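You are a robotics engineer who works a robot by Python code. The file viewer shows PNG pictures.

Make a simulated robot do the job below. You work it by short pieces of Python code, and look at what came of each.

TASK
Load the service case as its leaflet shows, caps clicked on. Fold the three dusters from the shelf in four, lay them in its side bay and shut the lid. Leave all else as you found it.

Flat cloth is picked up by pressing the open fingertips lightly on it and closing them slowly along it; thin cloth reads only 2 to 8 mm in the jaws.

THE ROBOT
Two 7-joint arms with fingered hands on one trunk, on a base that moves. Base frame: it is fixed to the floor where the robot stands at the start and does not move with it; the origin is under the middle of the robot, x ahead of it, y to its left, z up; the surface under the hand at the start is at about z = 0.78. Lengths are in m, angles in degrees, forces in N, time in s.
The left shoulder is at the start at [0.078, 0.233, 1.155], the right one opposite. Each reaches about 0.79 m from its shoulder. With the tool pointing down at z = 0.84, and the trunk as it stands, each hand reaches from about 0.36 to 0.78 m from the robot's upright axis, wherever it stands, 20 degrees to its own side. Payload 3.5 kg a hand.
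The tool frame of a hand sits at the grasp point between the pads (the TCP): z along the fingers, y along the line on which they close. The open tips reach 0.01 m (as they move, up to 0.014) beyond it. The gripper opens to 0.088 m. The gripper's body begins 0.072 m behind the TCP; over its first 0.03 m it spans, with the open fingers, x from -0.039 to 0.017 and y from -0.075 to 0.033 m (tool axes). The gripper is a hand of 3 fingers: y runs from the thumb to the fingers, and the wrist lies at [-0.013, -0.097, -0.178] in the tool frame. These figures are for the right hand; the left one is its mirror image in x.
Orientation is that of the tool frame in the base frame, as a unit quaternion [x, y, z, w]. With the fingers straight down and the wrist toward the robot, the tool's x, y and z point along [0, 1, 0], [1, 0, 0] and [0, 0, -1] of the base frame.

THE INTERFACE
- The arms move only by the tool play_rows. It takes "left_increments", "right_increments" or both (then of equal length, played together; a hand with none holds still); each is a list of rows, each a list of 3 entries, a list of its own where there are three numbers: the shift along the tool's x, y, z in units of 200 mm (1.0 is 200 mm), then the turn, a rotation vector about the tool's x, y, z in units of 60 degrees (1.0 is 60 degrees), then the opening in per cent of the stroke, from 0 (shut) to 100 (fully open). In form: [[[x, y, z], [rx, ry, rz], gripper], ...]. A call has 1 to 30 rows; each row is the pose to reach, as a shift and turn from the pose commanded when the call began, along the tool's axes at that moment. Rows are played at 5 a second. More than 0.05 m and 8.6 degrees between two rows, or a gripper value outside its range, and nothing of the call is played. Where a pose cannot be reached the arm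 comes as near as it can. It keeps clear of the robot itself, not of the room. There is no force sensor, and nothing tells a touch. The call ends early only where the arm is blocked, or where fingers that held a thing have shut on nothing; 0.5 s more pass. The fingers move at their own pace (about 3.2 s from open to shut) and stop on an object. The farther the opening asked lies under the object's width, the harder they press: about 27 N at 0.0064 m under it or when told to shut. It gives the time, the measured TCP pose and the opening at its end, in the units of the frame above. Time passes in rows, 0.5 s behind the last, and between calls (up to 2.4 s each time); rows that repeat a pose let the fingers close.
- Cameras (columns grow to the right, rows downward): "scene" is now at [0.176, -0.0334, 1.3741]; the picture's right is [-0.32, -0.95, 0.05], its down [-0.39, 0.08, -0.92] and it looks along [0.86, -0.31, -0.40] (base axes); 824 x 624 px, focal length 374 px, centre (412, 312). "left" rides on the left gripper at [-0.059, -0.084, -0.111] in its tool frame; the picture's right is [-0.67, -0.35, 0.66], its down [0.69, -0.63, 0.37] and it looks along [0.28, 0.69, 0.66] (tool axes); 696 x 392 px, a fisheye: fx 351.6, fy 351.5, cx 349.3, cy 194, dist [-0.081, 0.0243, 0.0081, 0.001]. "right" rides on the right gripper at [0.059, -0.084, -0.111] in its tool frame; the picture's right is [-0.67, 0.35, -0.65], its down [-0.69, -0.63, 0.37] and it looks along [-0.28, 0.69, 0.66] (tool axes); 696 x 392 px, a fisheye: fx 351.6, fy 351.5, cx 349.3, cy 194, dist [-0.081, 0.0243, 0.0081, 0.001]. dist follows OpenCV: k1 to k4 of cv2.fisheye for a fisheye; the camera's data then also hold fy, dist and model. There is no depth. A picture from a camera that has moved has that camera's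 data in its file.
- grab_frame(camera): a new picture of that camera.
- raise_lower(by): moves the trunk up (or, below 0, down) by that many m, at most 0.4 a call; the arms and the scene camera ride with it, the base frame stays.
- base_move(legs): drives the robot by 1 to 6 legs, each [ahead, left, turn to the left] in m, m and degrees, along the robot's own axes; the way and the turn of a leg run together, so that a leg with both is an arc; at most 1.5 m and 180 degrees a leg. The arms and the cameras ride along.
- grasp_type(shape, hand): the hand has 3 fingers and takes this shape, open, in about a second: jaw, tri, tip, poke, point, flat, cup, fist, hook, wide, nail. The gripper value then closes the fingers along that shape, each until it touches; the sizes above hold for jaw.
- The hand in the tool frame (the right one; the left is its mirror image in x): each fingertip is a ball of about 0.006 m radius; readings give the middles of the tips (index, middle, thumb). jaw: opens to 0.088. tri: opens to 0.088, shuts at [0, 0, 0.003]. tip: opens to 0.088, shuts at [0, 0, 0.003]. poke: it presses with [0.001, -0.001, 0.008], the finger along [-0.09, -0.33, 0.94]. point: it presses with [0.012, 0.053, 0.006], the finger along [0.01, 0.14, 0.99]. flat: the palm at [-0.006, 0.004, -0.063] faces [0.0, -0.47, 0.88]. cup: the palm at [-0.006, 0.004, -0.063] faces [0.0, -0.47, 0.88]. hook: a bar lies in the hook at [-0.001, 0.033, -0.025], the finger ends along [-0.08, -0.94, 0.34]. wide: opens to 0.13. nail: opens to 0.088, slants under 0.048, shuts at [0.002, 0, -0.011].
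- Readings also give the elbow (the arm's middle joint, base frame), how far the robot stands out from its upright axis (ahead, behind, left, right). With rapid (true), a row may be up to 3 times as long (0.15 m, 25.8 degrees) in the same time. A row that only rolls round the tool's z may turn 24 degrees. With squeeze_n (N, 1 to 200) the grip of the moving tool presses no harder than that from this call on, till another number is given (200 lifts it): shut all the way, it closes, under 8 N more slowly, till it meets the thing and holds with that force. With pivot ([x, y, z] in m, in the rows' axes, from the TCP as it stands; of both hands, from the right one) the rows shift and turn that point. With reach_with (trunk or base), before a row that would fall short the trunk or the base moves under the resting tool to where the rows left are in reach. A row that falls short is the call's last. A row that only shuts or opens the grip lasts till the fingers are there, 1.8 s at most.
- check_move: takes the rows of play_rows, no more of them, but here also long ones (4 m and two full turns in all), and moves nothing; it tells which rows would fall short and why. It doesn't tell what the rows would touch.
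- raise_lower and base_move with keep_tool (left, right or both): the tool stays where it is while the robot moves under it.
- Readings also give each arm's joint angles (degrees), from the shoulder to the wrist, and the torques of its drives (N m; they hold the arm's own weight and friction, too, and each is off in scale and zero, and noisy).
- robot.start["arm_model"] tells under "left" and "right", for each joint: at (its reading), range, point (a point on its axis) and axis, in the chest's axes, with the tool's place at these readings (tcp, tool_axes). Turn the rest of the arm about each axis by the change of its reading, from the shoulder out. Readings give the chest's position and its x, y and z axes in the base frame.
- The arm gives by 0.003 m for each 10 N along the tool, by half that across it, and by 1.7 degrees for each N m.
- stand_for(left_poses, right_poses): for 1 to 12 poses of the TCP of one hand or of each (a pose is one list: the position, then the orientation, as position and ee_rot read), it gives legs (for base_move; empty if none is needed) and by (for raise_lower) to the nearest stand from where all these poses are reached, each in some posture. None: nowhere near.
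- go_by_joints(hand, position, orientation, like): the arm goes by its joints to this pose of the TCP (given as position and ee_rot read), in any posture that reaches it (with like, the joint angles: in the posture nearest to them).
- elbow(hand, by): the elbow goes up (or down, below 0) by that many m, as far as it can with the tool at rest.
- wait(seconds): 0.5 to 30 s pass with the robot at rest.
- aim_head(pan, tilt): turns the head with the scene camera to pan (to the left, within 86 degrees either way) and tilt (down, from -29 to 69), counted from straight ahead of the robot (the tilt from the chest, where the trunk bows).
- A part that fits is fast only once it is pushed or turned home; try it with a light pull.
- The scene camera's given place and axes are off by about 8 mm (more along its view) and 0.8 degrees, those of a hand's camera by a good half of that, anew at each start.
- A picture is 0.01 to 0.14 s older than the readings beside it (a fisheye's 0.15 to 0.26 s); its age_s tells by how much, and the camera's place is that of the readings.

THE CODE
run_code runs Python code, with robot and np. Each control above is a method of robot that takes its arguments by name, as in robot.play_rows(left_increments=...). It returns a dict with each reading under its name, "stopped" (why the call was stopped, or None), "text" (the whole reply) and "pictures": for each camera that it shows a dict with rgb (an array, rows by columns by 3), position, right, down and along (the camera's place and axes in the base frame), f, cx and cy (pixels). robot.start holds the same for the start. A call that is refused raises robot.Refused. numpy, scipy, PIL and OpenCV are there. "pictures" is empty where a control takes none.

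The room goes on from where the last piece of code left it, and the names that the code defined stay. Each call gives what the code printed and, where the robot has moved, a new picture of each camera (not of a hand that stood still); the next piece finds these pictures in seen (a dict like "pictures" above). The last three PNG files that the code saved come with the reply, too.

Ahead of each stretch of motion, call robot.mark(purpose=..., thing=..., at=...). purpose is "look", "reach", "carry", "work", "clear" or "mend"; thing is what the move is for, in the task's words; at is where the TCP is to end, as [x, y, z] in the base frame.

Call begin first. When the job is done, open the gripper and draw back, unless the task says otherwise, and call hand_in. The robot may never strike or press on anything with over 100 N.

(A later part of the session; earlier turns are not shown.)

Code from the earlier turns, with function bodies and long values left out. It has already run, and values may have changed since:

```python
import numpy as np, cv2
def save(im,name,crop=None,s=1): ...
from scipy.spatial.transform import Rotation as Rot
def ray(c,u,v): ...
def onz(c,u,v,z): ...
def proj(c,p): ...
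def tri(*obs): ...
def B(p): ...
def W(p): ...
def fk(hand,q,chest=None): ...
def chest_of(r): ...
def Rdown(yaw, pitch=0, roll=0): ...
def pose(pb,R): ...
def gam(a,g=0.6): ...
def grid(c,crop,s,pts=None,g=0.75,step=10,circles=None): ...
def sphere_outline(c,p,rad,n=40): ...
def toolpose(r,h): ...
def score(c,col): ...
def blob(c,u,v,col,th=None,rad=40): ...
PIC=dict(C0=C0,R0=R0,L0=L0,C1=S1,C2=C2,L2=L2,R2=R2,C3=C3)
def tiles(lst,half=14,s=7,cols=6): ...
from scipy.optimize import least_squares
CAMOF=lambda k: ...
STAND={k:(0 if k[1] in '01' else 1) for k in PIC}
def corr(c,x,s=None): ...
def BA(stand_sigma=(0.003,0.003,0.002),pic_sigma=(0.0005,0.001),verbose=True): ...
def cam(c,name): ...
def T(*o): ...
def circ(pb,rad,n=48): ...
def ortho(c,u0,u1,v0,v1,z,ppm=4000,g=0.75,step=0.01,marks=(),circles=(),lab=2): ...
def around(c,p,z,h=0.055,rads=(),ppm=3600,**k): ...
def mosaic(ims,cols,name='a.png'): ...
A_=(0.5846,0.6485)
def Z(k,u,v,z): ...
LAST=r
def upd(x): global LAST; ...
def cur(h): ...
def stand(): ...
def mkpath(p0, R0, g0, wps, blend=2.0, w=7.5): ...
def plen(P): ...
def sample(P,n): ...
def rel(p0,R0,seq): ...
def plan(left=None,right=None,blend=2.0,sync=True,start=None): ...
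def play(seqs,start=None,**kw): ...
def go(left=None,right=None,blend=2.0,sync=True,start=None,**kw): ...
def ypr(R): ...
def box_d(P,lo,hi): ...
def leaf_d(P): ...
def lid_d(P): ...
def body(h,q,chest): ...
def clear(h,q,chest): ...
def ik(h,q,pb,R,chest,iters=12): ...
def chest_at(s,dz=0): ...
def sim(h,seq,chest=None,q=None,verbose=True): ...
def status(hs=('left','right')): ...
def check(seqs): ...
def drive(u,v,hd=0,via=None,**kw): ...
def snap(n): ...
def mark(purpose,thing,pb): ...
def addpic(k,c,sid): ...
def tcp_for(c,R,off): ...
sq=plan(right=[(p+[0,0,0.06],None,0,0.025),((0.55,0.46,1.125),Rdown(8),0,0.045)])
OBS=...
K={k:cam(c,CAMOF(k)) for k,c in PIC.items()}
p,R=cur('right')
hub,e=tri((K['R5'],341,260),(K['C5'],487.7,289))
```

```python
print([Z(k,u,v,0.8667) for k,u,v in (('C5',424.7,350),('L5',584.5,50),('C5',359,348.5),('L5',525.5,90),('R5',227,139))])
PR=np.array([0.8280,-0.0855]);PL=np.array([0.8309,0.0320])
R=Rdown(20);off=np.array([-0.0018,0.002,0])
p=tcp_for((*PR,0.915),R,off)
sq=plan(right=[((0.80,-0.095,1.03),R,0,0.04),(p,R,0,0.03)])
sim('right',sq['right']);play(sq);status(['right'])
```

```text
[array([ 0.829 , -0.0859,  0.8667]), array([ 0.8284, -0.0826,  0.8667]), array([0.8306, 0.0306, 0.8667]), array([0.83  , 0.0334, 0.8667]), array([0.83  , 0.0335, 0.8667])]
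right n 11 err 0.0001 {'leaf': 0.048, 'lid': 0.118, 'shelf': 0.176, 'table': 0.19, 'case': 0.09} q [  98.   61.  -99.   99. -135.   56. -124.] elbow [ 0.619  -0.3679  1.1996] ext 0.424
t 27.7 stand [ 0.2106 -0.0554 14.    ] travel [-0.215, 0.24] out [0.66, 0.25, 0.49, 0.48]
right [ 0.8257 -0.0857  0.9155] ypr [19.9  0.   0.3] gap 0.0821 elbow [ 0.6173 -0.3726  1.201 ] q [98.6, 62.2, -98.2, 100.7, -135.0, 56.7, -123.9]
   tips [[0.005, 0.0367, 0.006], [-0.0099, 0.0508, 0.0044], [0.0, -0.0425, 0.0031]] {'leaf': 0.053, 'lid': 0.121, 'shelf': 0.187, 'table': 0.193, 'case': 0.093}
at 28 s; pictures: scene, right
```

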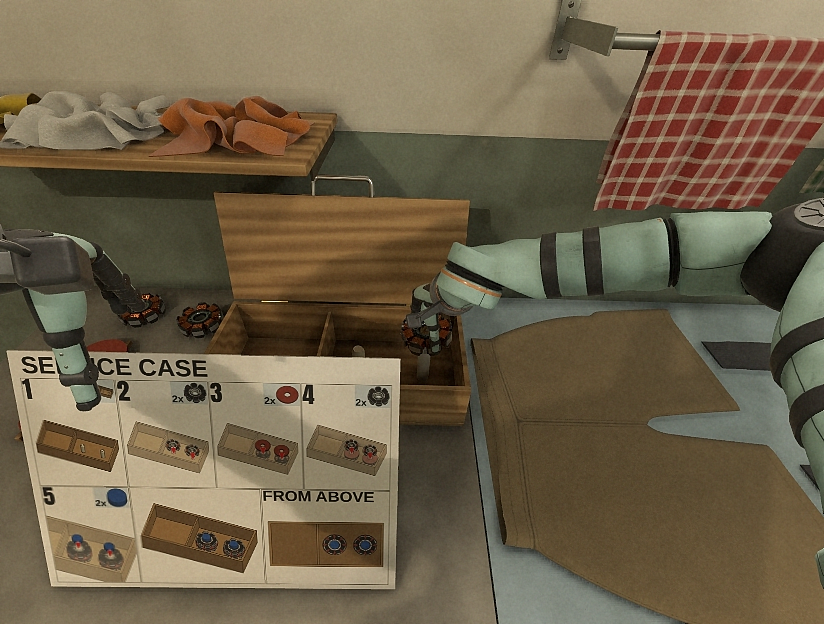

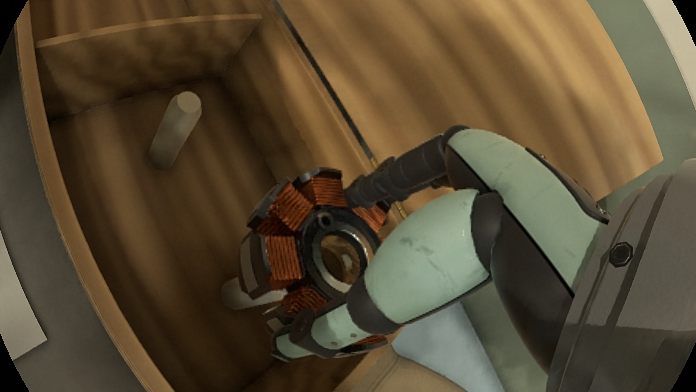

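```python
addpic('R6',seen['right'],3);addpic('C6',seen['scene'],3);addpic('L6',robot.grab_frame(camera='left')['pictures']['left'],3)
p,R=cur('right')
def pj(k,P): return proj(K[k] if isinstance(k,str) else k,P)
def postpts(P): return np.vstack([circ((*P,0.8667),0.0065,16),circ((*P,0.79),0.0095,24),circ((*P,0.858),0.0095,24)])
hubp=p+B(R@np.array([-0.0018,0.001,-0.003]))
def stpts(h): return np.vstack([circ(h,0.011,24),circ(h-[0,0,0.005],0.043,60),circ(h-[0,0,0.019],0.043,60)])
al=np.vstack([postpts(PR),postpts(PL),stpts(hubp)])
mosaic([grid(K['R6'],(130,70,400,380),3,pj('R6',al),g=0.55),grid(K['L6'],(500,0,640,130),5,pj('L6',al),g=0.6)],2)
```

```text
at 28 s; pictures: a.png
```

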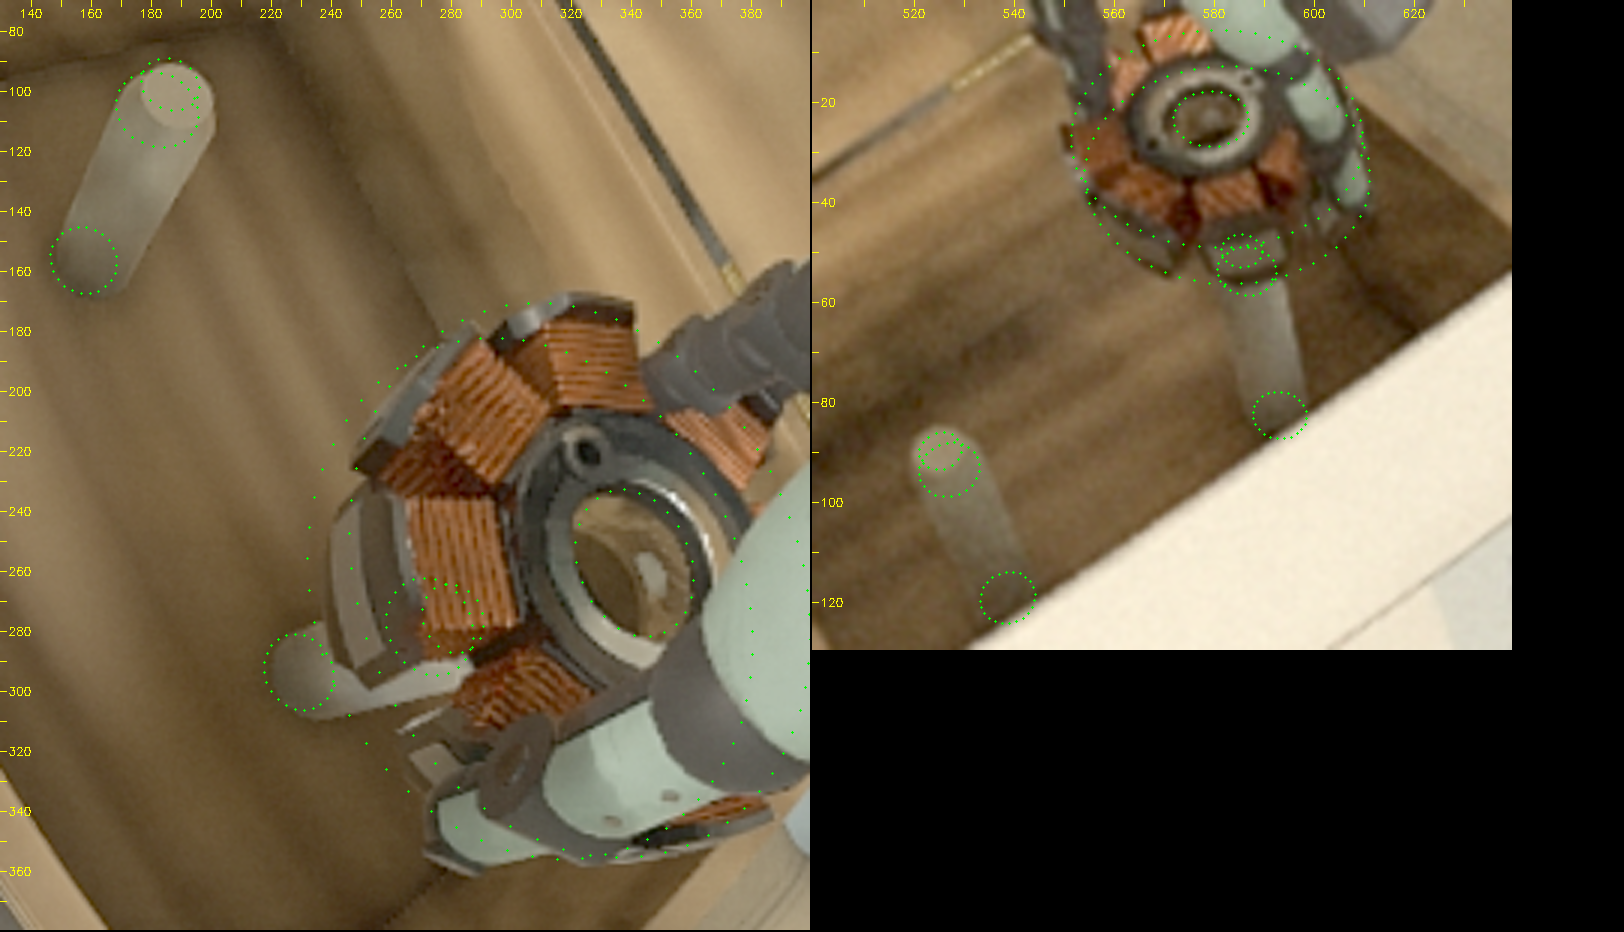

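```python
print('L tip',Z('R6',188.5,101.5,0.8667),'L base',Z('R6',161,158.5,0.79),Z('R6',161,158.5,0.788),'R base',Z('R6',230.5,295.5,0.79),Z('R6',230.5,295.5,0.788))
print('L tip tri',T(('R6',188.5,101.5),('L5',525.5,90),('C5',359,348.5),('R5',227,139)))
h,e=T(('R6',341,257.5),('L6',578.3,23.3));print('hub',h,e,R.T@W(h-p))
mosaic([around(K['R6'],PL,0.8667,h=0.025,rads=(0.008,),ppm=8000,g=0.55),around(K['R6'],PL,0.79,h=0.025,rads=(0.0102,),ppm=8000,g=0.55),around(K['R6'],PR,0.79,h=0.025,rads=(0.0102,),ppm=8000,g=0.55),
 around(K['R6'],h,h[2],h=0.025,rads=(0.0113,0.0165),ppm=8000,g=0.55),around(K['L6'],h,h[2],h=0.025,rads=(0.0113,0.0165),ppm=8000,g=0.55),around(K['L5'],PR,0.8667,h=0.025,rads=(0.008,),ppm=8000,g=0.55)],3)
```

```text
L tip [0.8311 0.0289 0.8667] L base [0.8329 0.0291 0.79  ] [0.8337 0.0298 0.788 ] R base [ 0.8279 -0.0871  0.79  ] [ 0.8288 -0.0873  0.788 ]
L tip tri (array([0.8332, 0.0324, 0.8631]), array([0.0014, 0.0004, 0.0015, 0.0025]))
hub [ 0.831  -0.088   0.9146] [0.0006 0.0006] [-0.0039  0.0042  0.0009]
at 28 s; pictures: a.png
```

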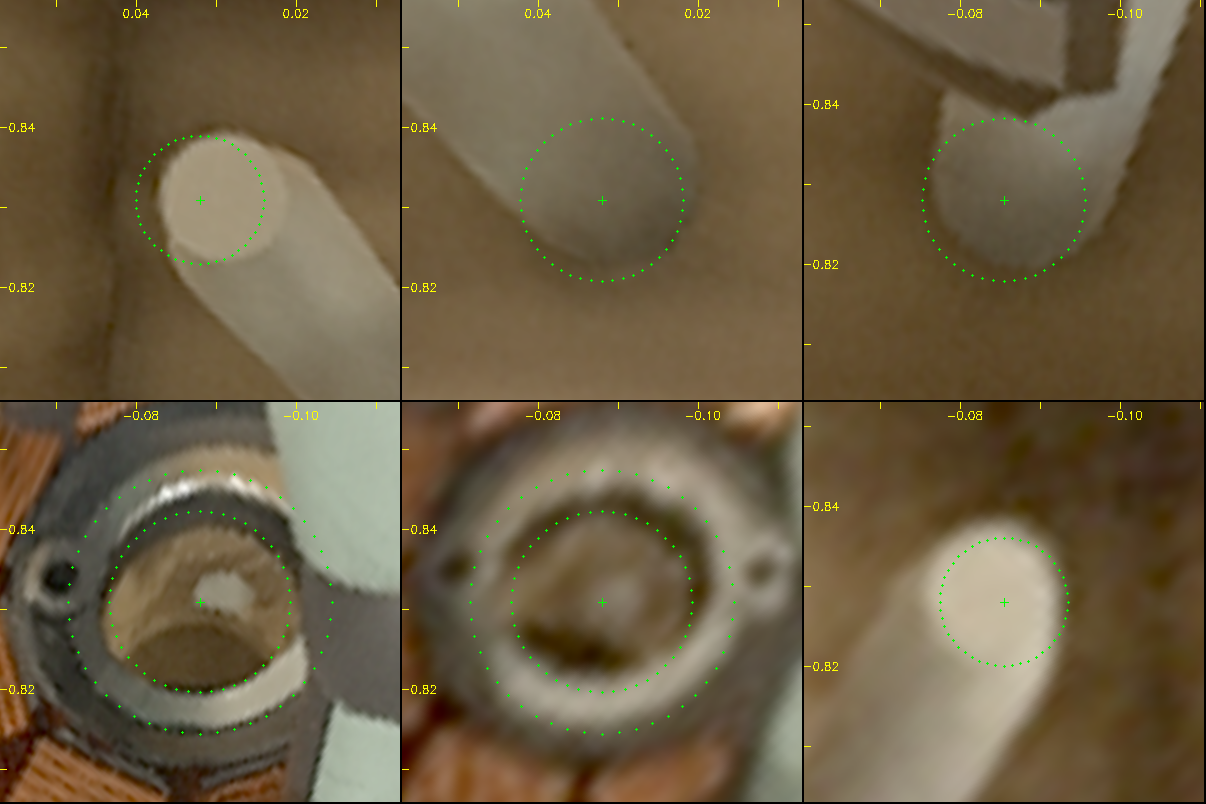

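```python
p,R=cur('right')
go(right=[((p[0]-0.001,p[1],0.895),Rdown(20),0,0.012),((p[0]-0.001,p[1],0.868),None,0,0.008)],blend=1.0)
status(['right']);print(LAST['right_joint torques'])
```

```text
t 29.5 stand [ 0.2106 -0.0554 14.    ] travel [-0.215, 0.24] out [0.66, 0.25, 0.49, 0.48]
right [ 0.8248 -0.0855  0.868 ] ypr [20.  -0.2 -0.1] gap 0.0825 elbow [ 0.6237 -0.366   1.173 ] q [93.3, 59.1, -98.9, 98.5, -141.1, 54.2, -119.2]
   tips [[0.005, 0.038, 0.0052], [-0.0099, 0.0508, 0.0044], [-0.0001, -0.0415, 0.0029]] {'leaf': 0.06, 'lid': 0.107, 'shelf': 0.203, 'table': 0.146, 'case': 0.046}
[12.34, 4.05, 5.9, -0.11, -0.36, 0.16, 0.07]
at 30 s; pictures: scene, right
```

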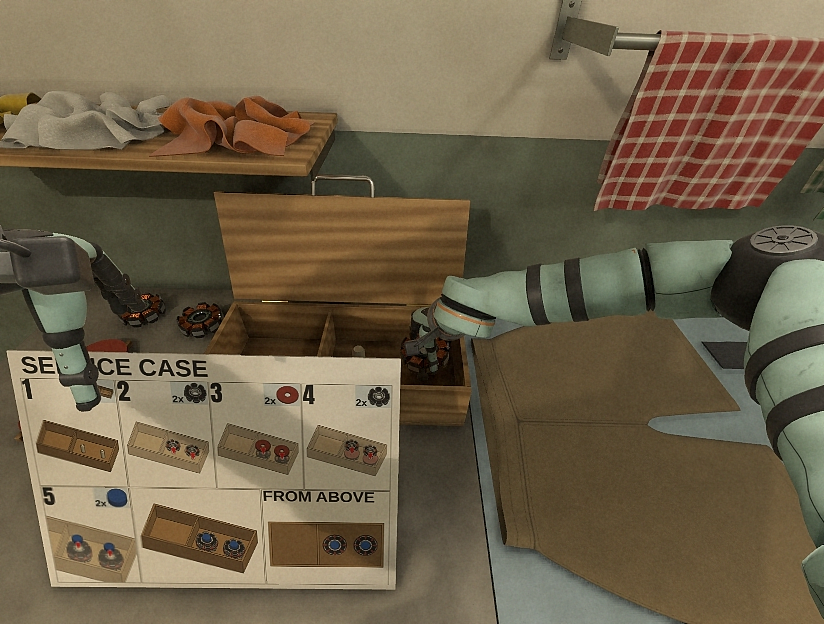

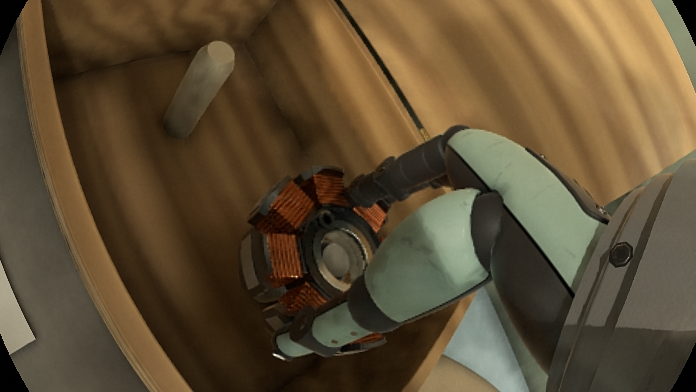

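```python
p,R=cur('right')
go(right=[((p[0]+0.001,p[1],0.825),None,0,0.014),((p[0]+0.001,p[1],0.813),None,0,0.007)],blend=1.0)
status(['right']);print(LAST['right_joint torques'])
```

```text
t 31.7 stand [ 0.2106 -0.0554 14.    ] travel [-0.215, 0.24] out [0.66, 0.25, 0.49, 0.47]
right [ 0.826  -0.0859  0.8132] ypr [19.9 -0.  -0.2] gap 0.0827 elbow [ 0.6279 -0.3566  1.137 ] q [86.7, 54.9, -99.0, 93.4, -147.5, 50.6, -114.4]
   tips [[0.005, 0.038, 0.0052], [-0.0099, 0.0508, 0.0044], [-0.0007, -0.0429, 0.0037]] {'leaf': 0.072, 'lid': 0.089, 'shelf': 0.232, 'table': 0.091, 'case': -0.009}
[11.59, 2.8, 5.73, 0.09, -0.31, -0.15, 0.09]
at 32 s; pictures: scene, right
```

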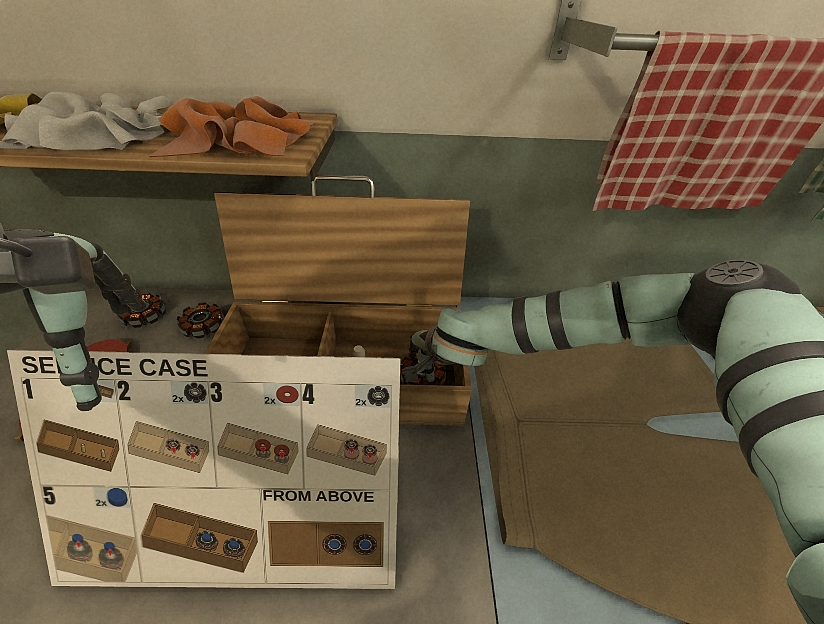

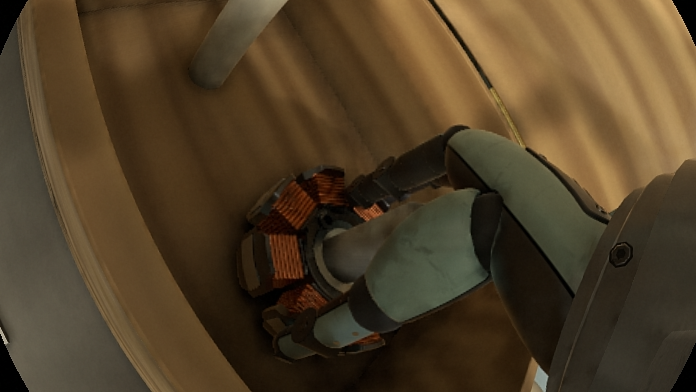

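```python
p,R=cur('right')
mark('clear','first stator',(0.68,-0.12,1.12))
go(right=[(None,None,80,0.02,0.05)],blend=0.5)
print(LAST['right_finger_gap'],LAST['right_fingertips'])
go(right=[((p[0],p[1],0.93),None,80,0.03)],blend=1.0)
addpic('R7',snap_raw('right') if False else robot.grab_frame(camera='right')['pictures']['right'],3)
go(right=[((0.79,-0.10,1.04),None,85,0.045),((0.68,-0.12,1.12),None,85,0.045)],blend=1.5)
status(['right'])
save(gam(K['R7']['rgb']),'a.png',None,1.5)
def trial(s,wps,h='right',q0=None):
    ch=chest_at(s);q0=LAST[h+'_joint angles'] if q0 is None else q0;p0,R0_,_,_=fk(h,q0,ch);print('stand',s,'start',B(p0),np.round(ypr(R0_)))
    P=mkpath(B(p0),R0_,0,wps);return sim(h,sample(P,plen(P)),ch,q0)
for s in [(0.10,0.58,14),(0.08,0.65,14),(0.12,0.66,14),(0.10,0.72,0),(0.06,0.60,10)]:
    trial(s,[((0.575,0.64,0.93),Rdown(20),0,.04),((0.5846,0.6485,0.795),None,0,.02)])
```

```text
0.1041 [[0.0046, 0.058, -0.0025], [-0.0105, 0.058, -0.0021], [-0.0004, -0.058, -0.0027]]
t 37.2 stand [ 0.2106 -0.0554 14.    ] travel [-0.215, 0.24] out [0.52, 0.25, 0.49, 0.53]
right [ 0.6792 -0.1205  1.1195] ypr [20.   0.1 -0.2] gap 0.1102 elbow [ 0.5277 -0.447   1.304 ] q [128.2, 83.9, -91.8, 129.6, -117.1, 83.9, -134.2]
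   tips [[0.0054, 0.0603, -0.0034], [-0.0106, 0.0607, -0.0024], [-0.0008, -0.0602, -0.0054]] {'leaf': 0.156, 'lid': 0.325, 'shelf': 0.257, 'table': 0.326, 'case': 0.307}
stand (0.1, 0.58, 14) start [0.5653 0.5146 1.1221] [20.  0. -0.]
right n 15 err 0.0015 {'leaf': 0.092, 'lid': 0.41, 'shelf': 0.255, 'table': 0.07, 'case': 0.276} q [  93.   39. -107.  107. -164.   72.  -92.] elbow [0.532  0.3682 1.1341] ext 0.395
stand (0.08, 0.65, 14) start [0.5453 0.5846 1.1221] [20.  0. -0.]
right n 14 err 0.0158 {'leaf': 0.116, 'lid': 0.441, 'shelf': 0.277, 'table': 0.068, 'case': 0.301} q [  92.   51. -110.  113. -164.   65.  -91.] elbow [0.505  0.3757 1.1479] ext 0.374
stand (0.12, 0.66, 14) start [0.5853 0.5946 1.1221] [20.  0. -0.]
right n 14 err 0.0482 {'leaf': 0.111, 'lid': 0.418, 'shelf': 0.239, 'table': 0.064, 'case': 0.308} q [ 103.   46. -126.  121. -164.   66.  -72.] elbow [0.548  0.4223 1.1904] ext 0.340
stand (0.1, 0.72, 0) start [0.5356 0.5439 1.1221] [ 6.  0. -0.]
right n 15 err 0.0025 {'leaf': 0.136, 'lid': 0.474, 'shelf': 0.283, 'table': 0.07, 'case': 0.315} q [  88.   47. -103.  110. -164.   60. -104.] elbow [0.4517 0.3648 1.126 ] ext 0.385
stand (0.06, 0.6, 10) start [0.5196 0.5023 1.1221] [16.  0. -0.]
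right n 15 err 0.0001 {'leaf': 0.123, 'lid': 0.459, 'shelf': 0.287, 'table': 0.07, 'case': 0.302} q [  91.   38. -103.   98. -159.   64. -100.] elbow [0.4758 0.3609 1.1253] ext 0.428
at 37 s; pictures: scene, right, a.png
```

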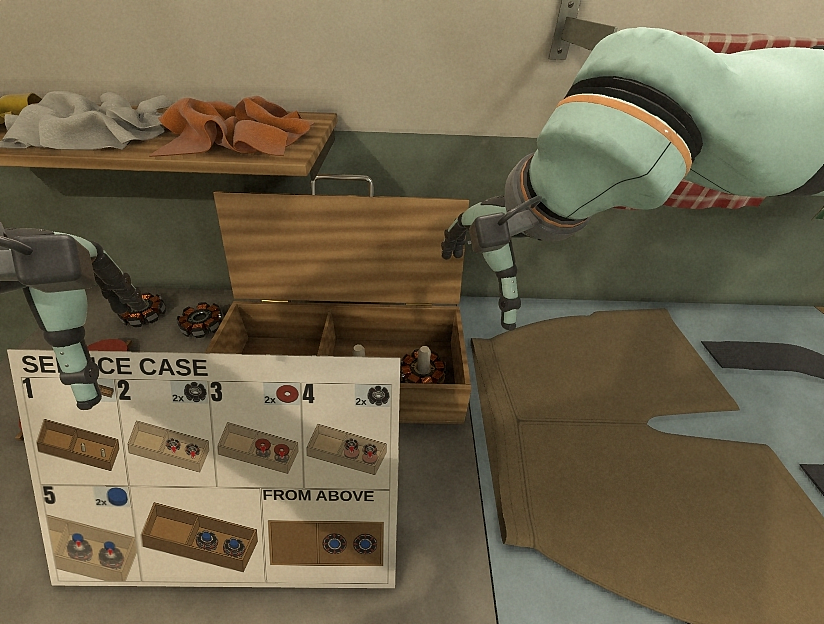

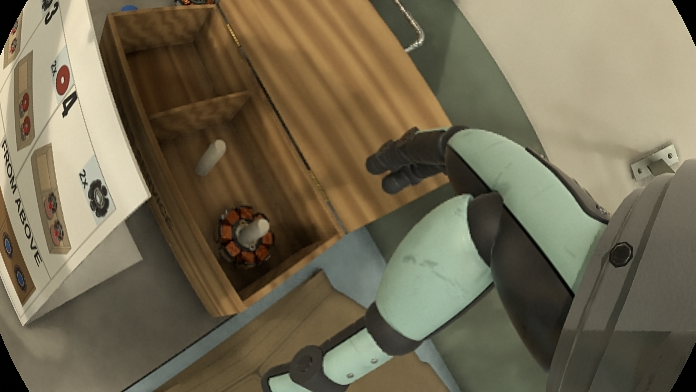

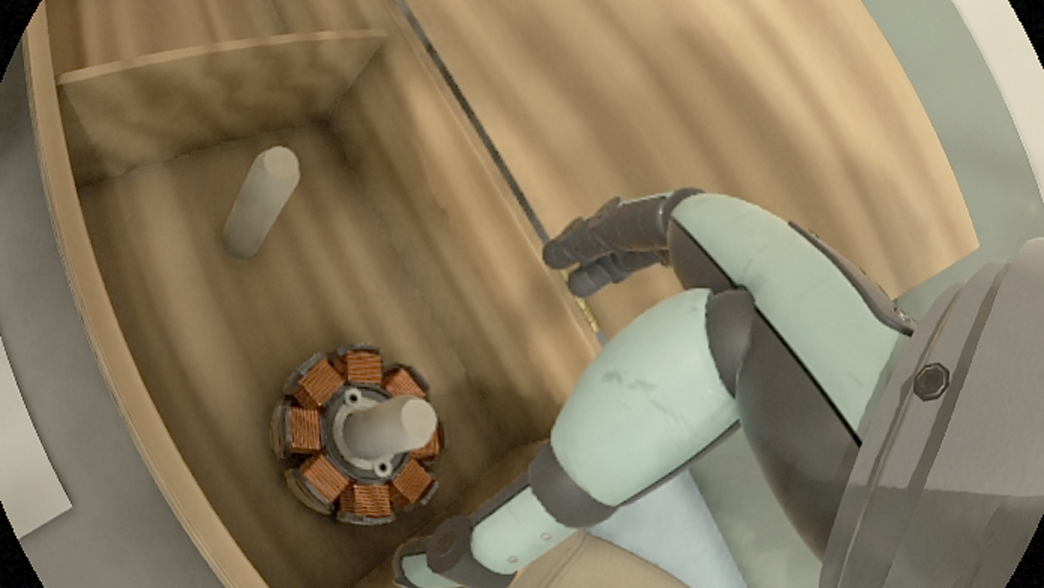

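```python
addpic('R8',seen['right'],3)
mark('reach','second stator',(0.5846,0.6485,0.797))
drive(0.06,0.60,10)
R=Rdown(20.5);p=tcp_for((0.5848,0.6485,0.797),R,(-0.0015,0,0))
sq=plan(right=[((0.575,0.635,0.93),R,85,0.045),((p[0],p[1],0.86),R,85,0.035),(p,R,80,0.02)])
sim('right',sq['right']);play(sq);status(['right'])
Ra=snap('right');mosaic([around(Ra,A_,0.806,rads=(0.011,0.043))],1)
```

```text
right n 13 err 0.0001 {'leaf': 0.124, 'lid': 0.461, 'shelf': 0.286, 'table': 0.072, 'case': 0.303} q [  91.   37. -103.   98. -158.   63. -101.] elbow [0.4736 0.3607 1.1257] ext 0.429
t 44.1 stand [0.0568 0.6002 9.7   ] travel [-0.214, 0.24] out [0.6, 0.25, 0.49, 0.38]
right [0.584  0.6516 0.7965] ypr [20.2 -0.  -0.2] gap 0.1036 elbow [0.4732 0.3614 1.1259] q [91.2, 37.5, -102.6, 98.8, -158.7, 64.9, -101.4]
   tips [[0.0046, 0.0563, -0.0022], [-0.0092, 0.0579, -0.0011], [-0.0002, -0.0575, -0.0034]] {'leaf': 0.126, 'lid': 0.461, 'shelf': 0.315, 'table': 0.074, 'case': 0.305}
at 44 s; pictures: scene, right, left, a.png
```

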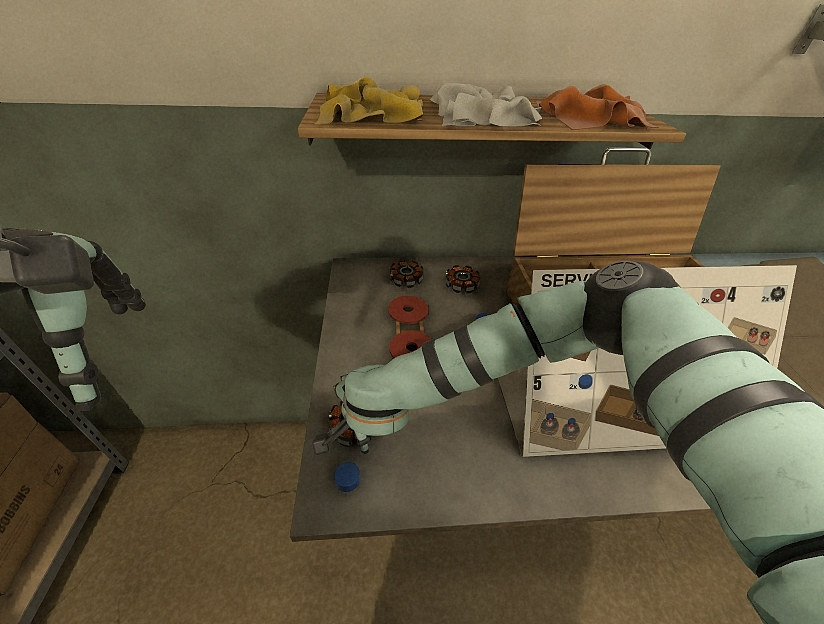

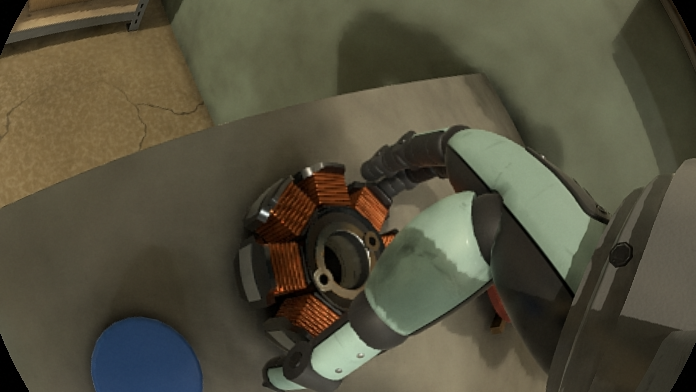

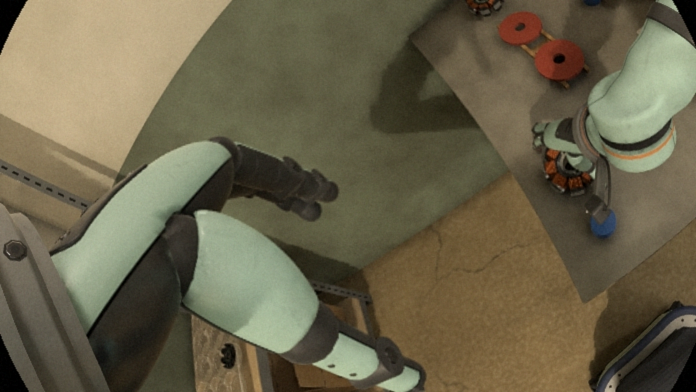

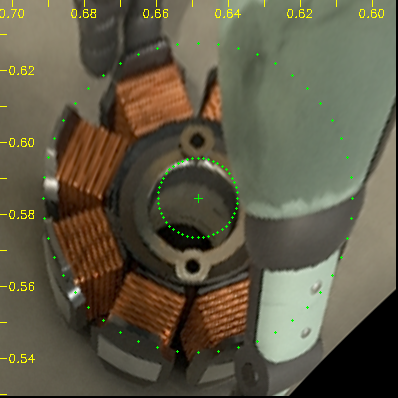

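```python
p,R=cur('right')
p2=p+B(R@np.array([-0.0012,0,0]))
play({'right':[(p2,R,72),(p2,R,0),(p2,R,0)]},squeeze_n=25)
status(['right']);G2=snap('right');Gp=cur('right')
if LAST['right_finger_gap']>0.075:
    mark('carry','second stator',(0.831,0.03,0.81))
    p,R=cur('right')
    go(right=[(p+[0,0,0.06],None,0,0.025),((0.53,0.53,1.125),Rdown(20),0,0.045)])
    drive(0.21,-0.04,17);status(['right'])
mosaic([around(K['R7'],PL,0.8667,h=0.025,rads=(0.008,),ppm=8000,g=0.55),around(K['R7'],PR,0.8667,h=0.025,rads=(0.008,),ppm=8000,g=0.55),around(K['R7'],PR,0.816,h=0.025,rads=(0.0165,),ppm=8000,g=0.55),
 around(K['R8'],PL,0.8667,h=0.025,rads=(0.008,),ppm=8000,g=0.55),around(K['R8'],PR,0.8667,h=0.025,rads=(0.008,),ppm=8000,g=0.55),around(K['R7'],PL,0.79,h=0.025,rads=(0.0102,),ppm=8000,g=0.55)],3)
```

```text
t 45.9 stand [0.0568 0.6001 9.7   ] travel [-0.214, 0.24] out [0.6, 0.25, 0.49, 0.38]
right [0.5849 0.6505 0.7986] ypr [20.2 -0.  -0.2] gap 0.084 elbow [0.4734 0.3594 1.127 ] q [91.4, 37.9, -102.6, 98.9, -158.4, 64.8, -101.6]
   tips [[0.0065, 0.0488, 0.0021], [-0.0103, 0.0481, 0.0029], [0.0001, -0.047, 0.0017]] {'leaf': 0.126, 'lid': 0.462, 'shelf': 0.316, 'table': 0.077, 'case': 0.305}
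t 52.8 stand [ 0.2144 -0.0467 17.1   ] travel [-0.214, 0.24] out [0.52, 0.25, 0.49, 0.51]
right [ 0.6939 -0.0629  1.123 ] ypr [27.6 -0.   0. ] gap 0.0803 elbow [ 0.5659 -0.4034  1.308 ] q [127.2, 79.2, -90.7, 125.5, -115.0, 81.0, -136.8]
   tips [[0.0048, 0.0487, 0.0019], [-0.0089, 0.0482, 0.0043], [0.0005, -0.0478, 0.0011]] {'leaf': 0.14, 'lid': 0.311, 'shelf': 0.206, 'table': 0.322, 'case': 0.306}
at 53 s; pictures: scene, right, left, a.png
```

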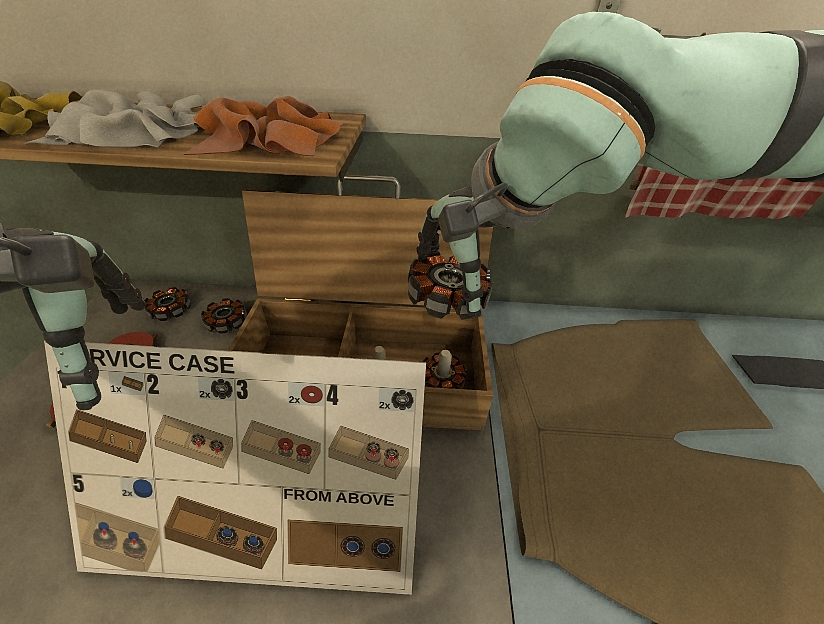

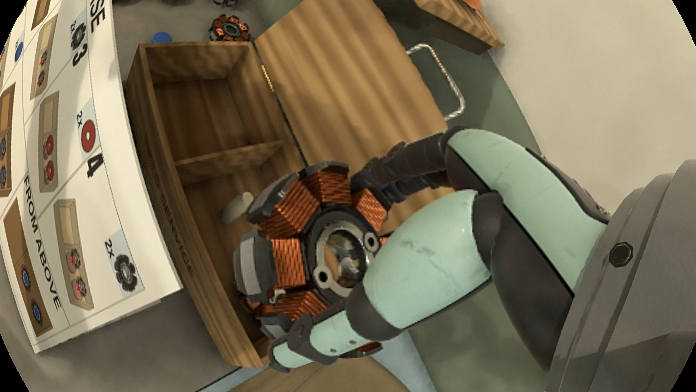

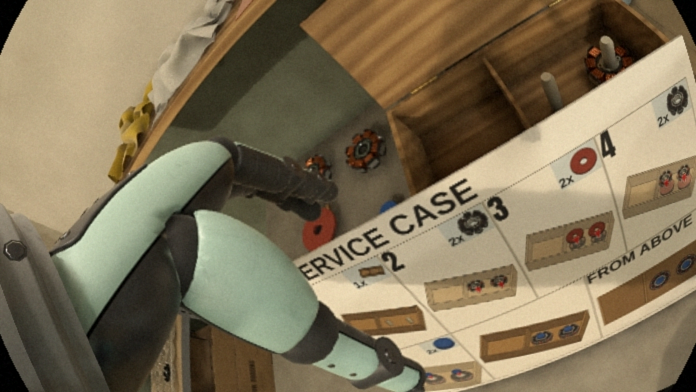

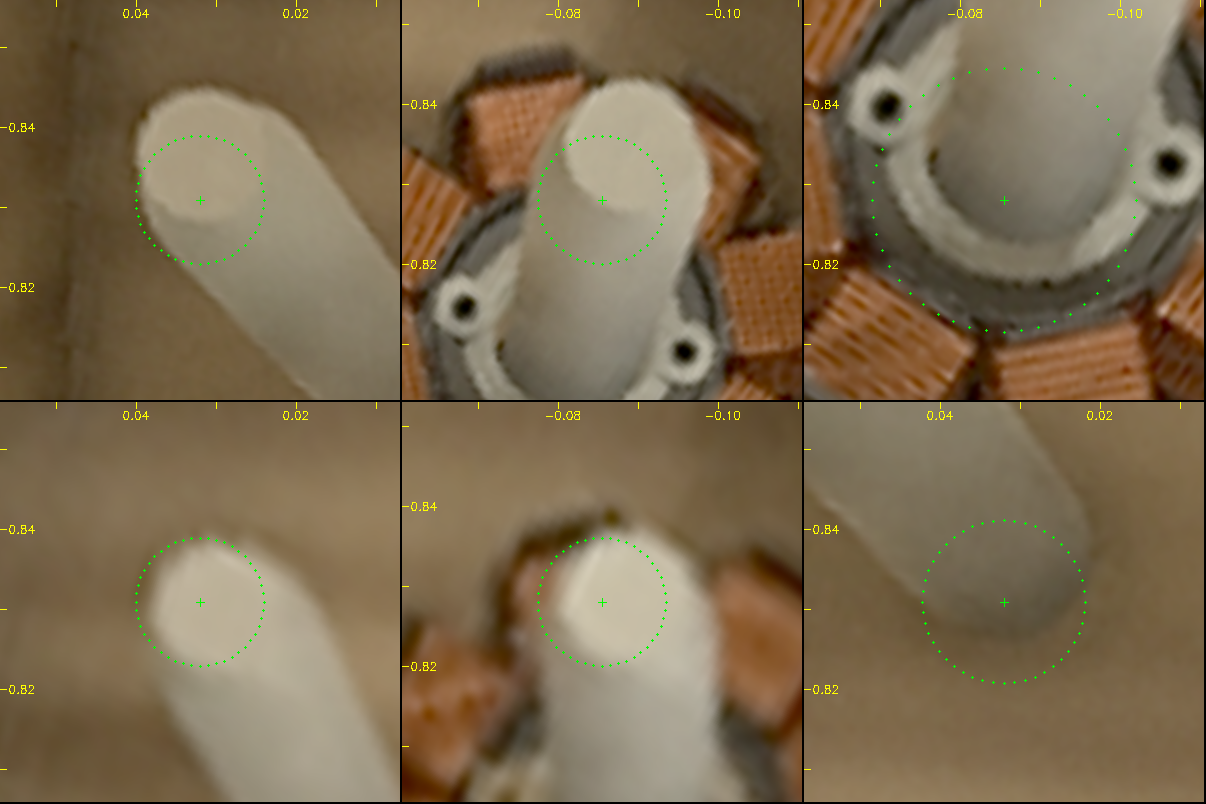

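```python
del PIC['R7'],STAND['R7']
PR=np.array([0.8281,-0.0872]);PL=np.array([0.831,0.0295])
Rn=cam(seen['right'],'right');Cn=cam(seen['scene'],'scene');p,R=cur('right')
h=p+B(R@np.array([-0.002,0,-0.0074]))
hG=Gp[0]+B(Gp[1]@np.array([-0.002,0,-0.0074]))
def stpts(h): return np.vstack([circ(h,0.0165,30),circ(h-[0,0,0.007],0.043,70),circ(h-[0,0,0.019],0.043,70)])
mosaic([grid(G2,(225,150,425,375),3,pj(G2,stpts(hG)),g=0.6),grid(Rn,(225,150,425,375),3,pj(Rn,stpts(h)),g=0.6),grid(Cn,(395,235,505,335),6,pj(Cn,stpts(h)),g=0.6)],2)
```

```text
at 53 s; pictures: a.png
```

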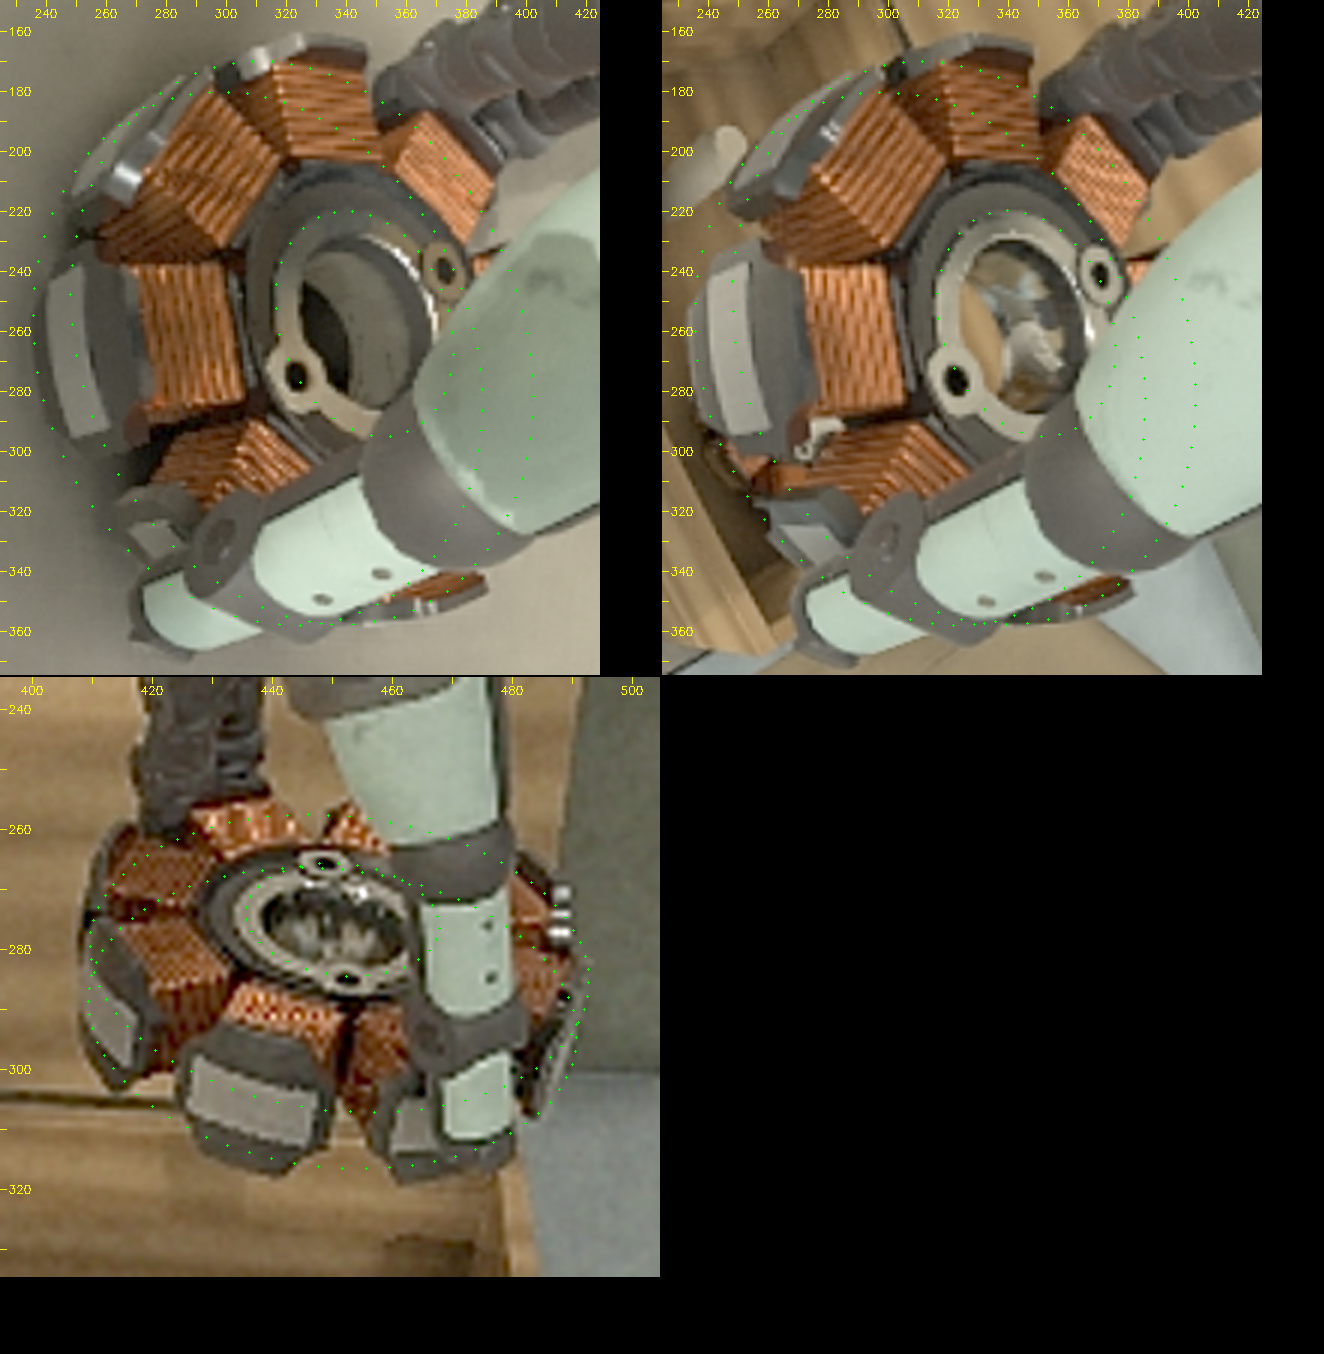

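```python
def oncyl(c,u,v,cen,rad):
    o,d=ray(c,u,v);o=B(o);d=B(d);q=o[:2]-cen[:2];a=d[:2]@d[:2];b=2*q@d[:2];cc=q@q-rad**2
    t=(-b-np.sqrt(max(b*b-4*a*cc,0)))/(2*a);return o+t*d
e1,e2=Z(G2,323.5,274.5,0.806),Z(G2,373,239.5,0.806);cen=(e1+e2)/2;print('cen',cen,np.linalg.norm(e1-e2),'in tool',Gp[1].T@W(cen-Gp[0]))
F=[(e1,(322.7,276.3)),(e2,(370.5,241))]
for a,b in [((251,238),(251.5,238)),((241,242),(240,241)),((249,294),(248,301)),((262,295),(261,302))]:
    F.append((oncyl(G2,*a,cen,0.0425),b));print(F[-1][0]-cen)
for a,b in [((272,238),(272,238)),((299,237),(299,237)),((306,282),(306,284)),((277,286),(276,288)),((317,171),(318,171)),((346,172),(348,172)),((352,203),(351,203)),((320,202),(321,202)),((368,187),(368,187.5)),((389,212),(388,212))]:
    F.append((Z(G2,*a,0.805),b));print(F[-1][0]-cen)
Xm=np.array([Gp[1].T@W(f[0]-cen) for f in F]);uv=np.array([f[1] for f in F])
def fitpose(Xm,uv,c,p,R,extra=(),x0=(-0.002,0,-0.007,0,0,0)):
    def res(x):
        Q=Rot.from_rotvec(x[3:]).as_matrix();w=lambda X:W(p)+(X@Q.T+x[:3])@R.T
        out=list((proj(c,w(Xm))-uv).ravel())
        for cc,X,u in extra: out+=list(proj(cc,w(np.array(X)))-u)
        return np.array(out)
    s=least_squares(res,x0,loss='soft_l1',x_scale=[.001]*3+[.02]*3);print('fit',s.x[:3],np.degrees(s.x[3:]),'res',np.round(res(s.x),1));return s.x
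x=fitpose(Xm,uv,Rn,p,R)
x=fitpose(Xm,uv,Rn,p,R,[(Cn,Xm[0],(452.5,285)),(Cn,Xm[1],(448.7,265.5))])
Q=Rot.from_rotvec(x[3:]).as_matrix()
def ring(rad,dz,n=70): return np.array([W(p)+R@(x[:3]+Q@[rad*np.cos(t),rad*np.sin(t),dz]) for t in np.linspace(0,2*np.pi,n,endpoint=False)])
al=np.vstack([ring(0.0165,0,30),ring(0.043,0.007),ring(0.043,0.019)])
mosaic([grid(Rn,(225,150,425,375),3,pj(Rn,al),g=0.6),grid(Cn,(395,235,505,335),6,pj(Cn,al),g=0.6)],2)
```

```text
cen [0.587  0.6484 0.806 ] 0.03550303832654518 in tool [-0.0027  0.0013 -0.0074]
[-0.0319  0.028  -0.0086]
[-0.0313  0.0287 -0.0183]
[-0.0413  0.0098 -0.0174]
[-0.0417  0.0082 -0.0076]
[-0.0286  0.0241 -0.001 ]
[-0.0175  0.0188 -0.001 ]
[-0.0261  0.0032 -0.001 ]
[-0.0379  0.0087 -0.001 ]
[ 0.01    0.0385 -0.001 ]
[ 0.0268  0.0319 -0.001 ]
[ 0.0192  0.018  -0.001 ]
[ 0.002   0.0261 -0.001 ]
[ 0.0355  0.0201 -0.001 ]
[ 0.04    0.0035 -0.001 ]
fit [-0.0025  0.     -0.0078] [-0.2349  2.7192 -0.1945] res [ 0.4  0.   1.5 -0.2 -0.9  0.2 -0.3  0.4 -0.7 -6.4  0.2 -5.4  0.4  1.
  0.3  1.  -0.4 -0.1  0.9  0.1 -0.  -0.7 -1.4 -0.3  1.   0.4 -0.5  0.2
 -0.1 -0.3 -0.   0.8]
fit [-0.0026  0.0004 -0.0073] [-0.5336  2.9216 -0.2917] res [ 0.1 -0.   1.2 -0.3 -0.7  0.2 -0.1  0.3 -0.6 -6.7  0.2 -5.6  0.4  1.1
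  0.2  1.1 -0.6 -0.2  0.8  0.   0.  -0.6 -1.5 -0.4  0.8  0.4 -0.6  0.3
 -0.2 -0.4 -0.3  0.7  1.4 -0.3  1.4 -0.6]
at 53 s; pictures: a.png
```

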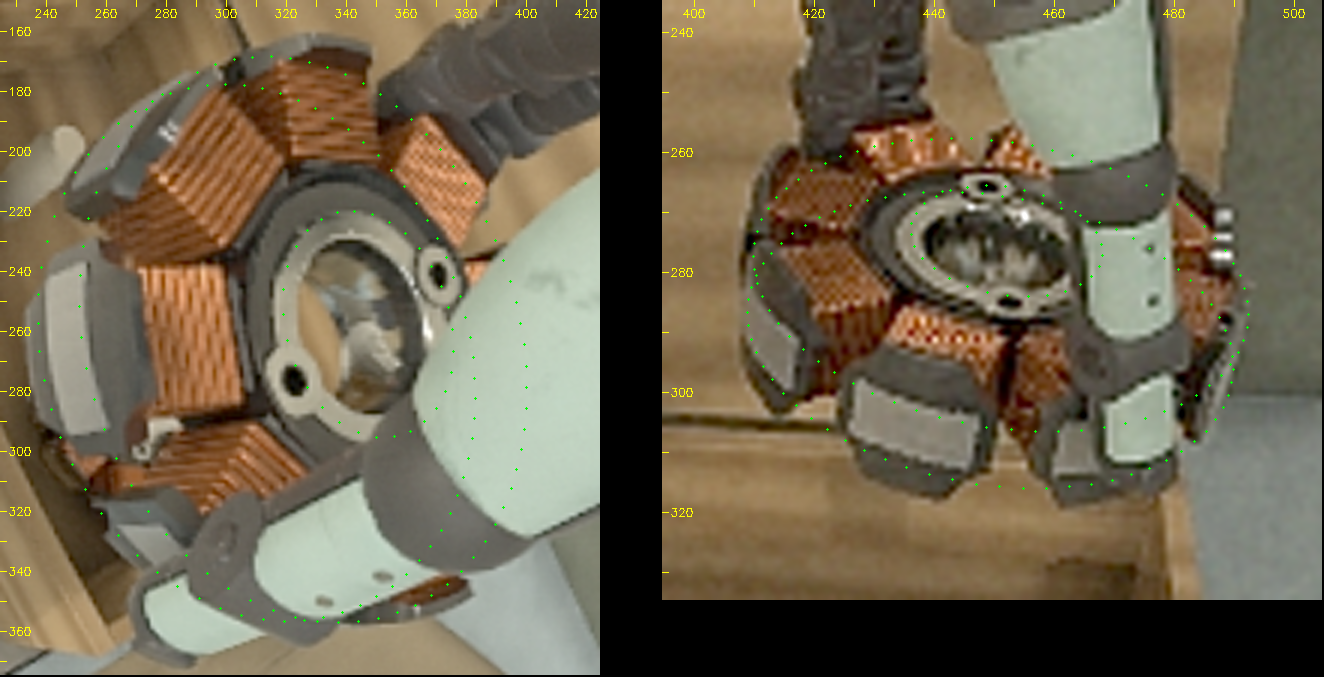

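```python
Qy=Rot.from_rotvec(np.radians([-0.4,2.8,0])).as_matrix()
R=Rdown(38)@Qy.T;off=np.array([-0.0026,0.0002,-0.0075])
p=tcp_for((*PL,0.912),R,off)
sq=plan(right=[((0.80,-0.015,1.04),R,0,0.04),((p[0],p[1],0.95),R,0,0.035),(p,R,0,0.02)])
q=sim('right',sq['right']);sim('right',[(p-[0,0,d],R,0) for d in np.linspace(0,0.095,6)],q=q)
play(sq);status(['right'])
```

```text
right n 11 err 0.0001 {'leaf': 0.047, 'lid': 0.11, 'shelf': 0.089, 'table': 0.18, 'case': 0.08} q [  99.   49.  -97.   89. -128.   51. -139.] elbow [ 0.6565 -0.2809  1.1834] ext 0.460
right n 6 err 0.0001 {'leaf': 0.043, 'lid': 0.082, 'shelf': 0.103, 'table': 0.085, 'case': -0.015} q [  88.   43.  -98.   82. -137.   45. -131.] elbow [ 0.6586 -0.2654  1.1223] ext 0.482
t 55.9 stand [ 0.2144 -0.0467 17.1   ] travel [-0.214, 0.24] out [0.68, 0.25, 0.49, 0.43]
right [0.8293 0.0323 0.9042] ypr [38.1 -0.4 -2.7] gap 0.0803 elbow [ 0.6554 -0.2838  1.183 ] q [98.3, 49.8, -96.1, 90.0, -128.6, 52.2, -138.6]
   tips [[0.0048, 0.0487, 0.0019], [-0.0089, 0.0482, 0.0043], [0.0005, -0.0478, 0.0011]] {'leaf': 0.049, 'lid': 0.113, 'shelf': 0.103, 'table': 0.183, 'case': 0.083}
at 56 s; pictures: scene, right
```

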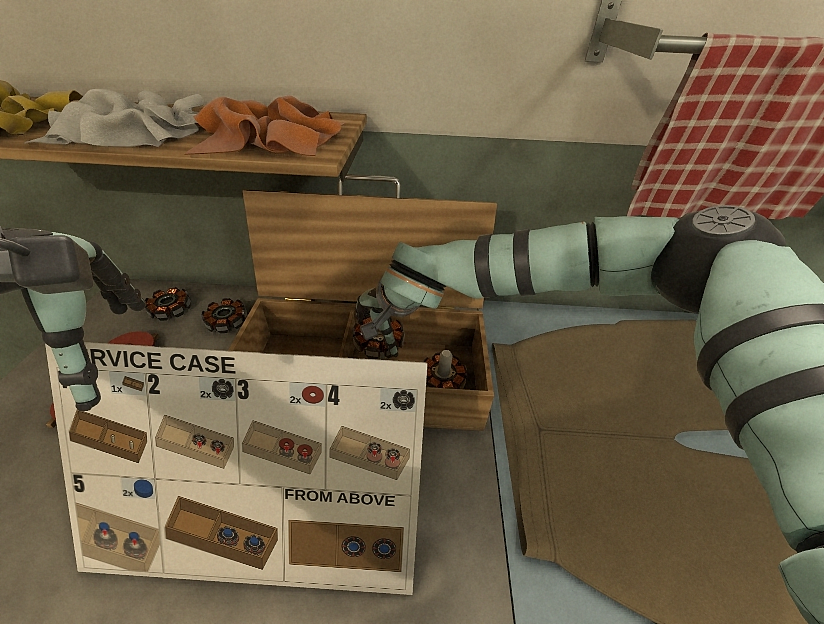

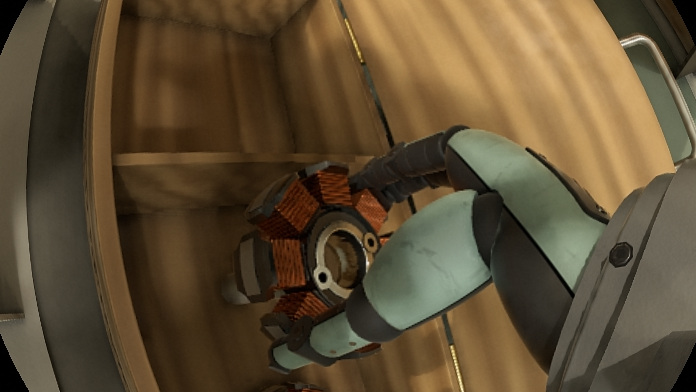

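```python
Rn=cam(seen['right'],'right');Ln=snap('left');p,R=cur('right')
h=p+B(R@off);print('hub',h,'post',PL)
def postpts(P): return np.vstack([circ((*P,0.8667),0.008,16),circ((*P,0.79),0.0102,24),circ((*P,0.858),0.0102,24)])
al=np.vstack([postpts(PL),circ(h,0.0165,30),circ(h-[0,0,0.007],0.043,70),circ(h-[0,0,0.019],0.043,70)])
mosaic([grid(Rn,(205,150,405,375),3,pj(Rn,al),g=0.55),grid(Ln,(500,20,600,130),6,pj(Ln,al),g=0.6),around(Rn,PL,0.79,h=0.025,rads=(0.0102,),ppm=8000,g=0.5),around(Rn,h,h[2],h=0.025,rads=(0.0165,),ppm=8000,g=0.5)],2)
```

```text
hub [0.8309 0.0307 0.9118] post [0.831  0.0295]
at 56 s; pictures: a.png
```

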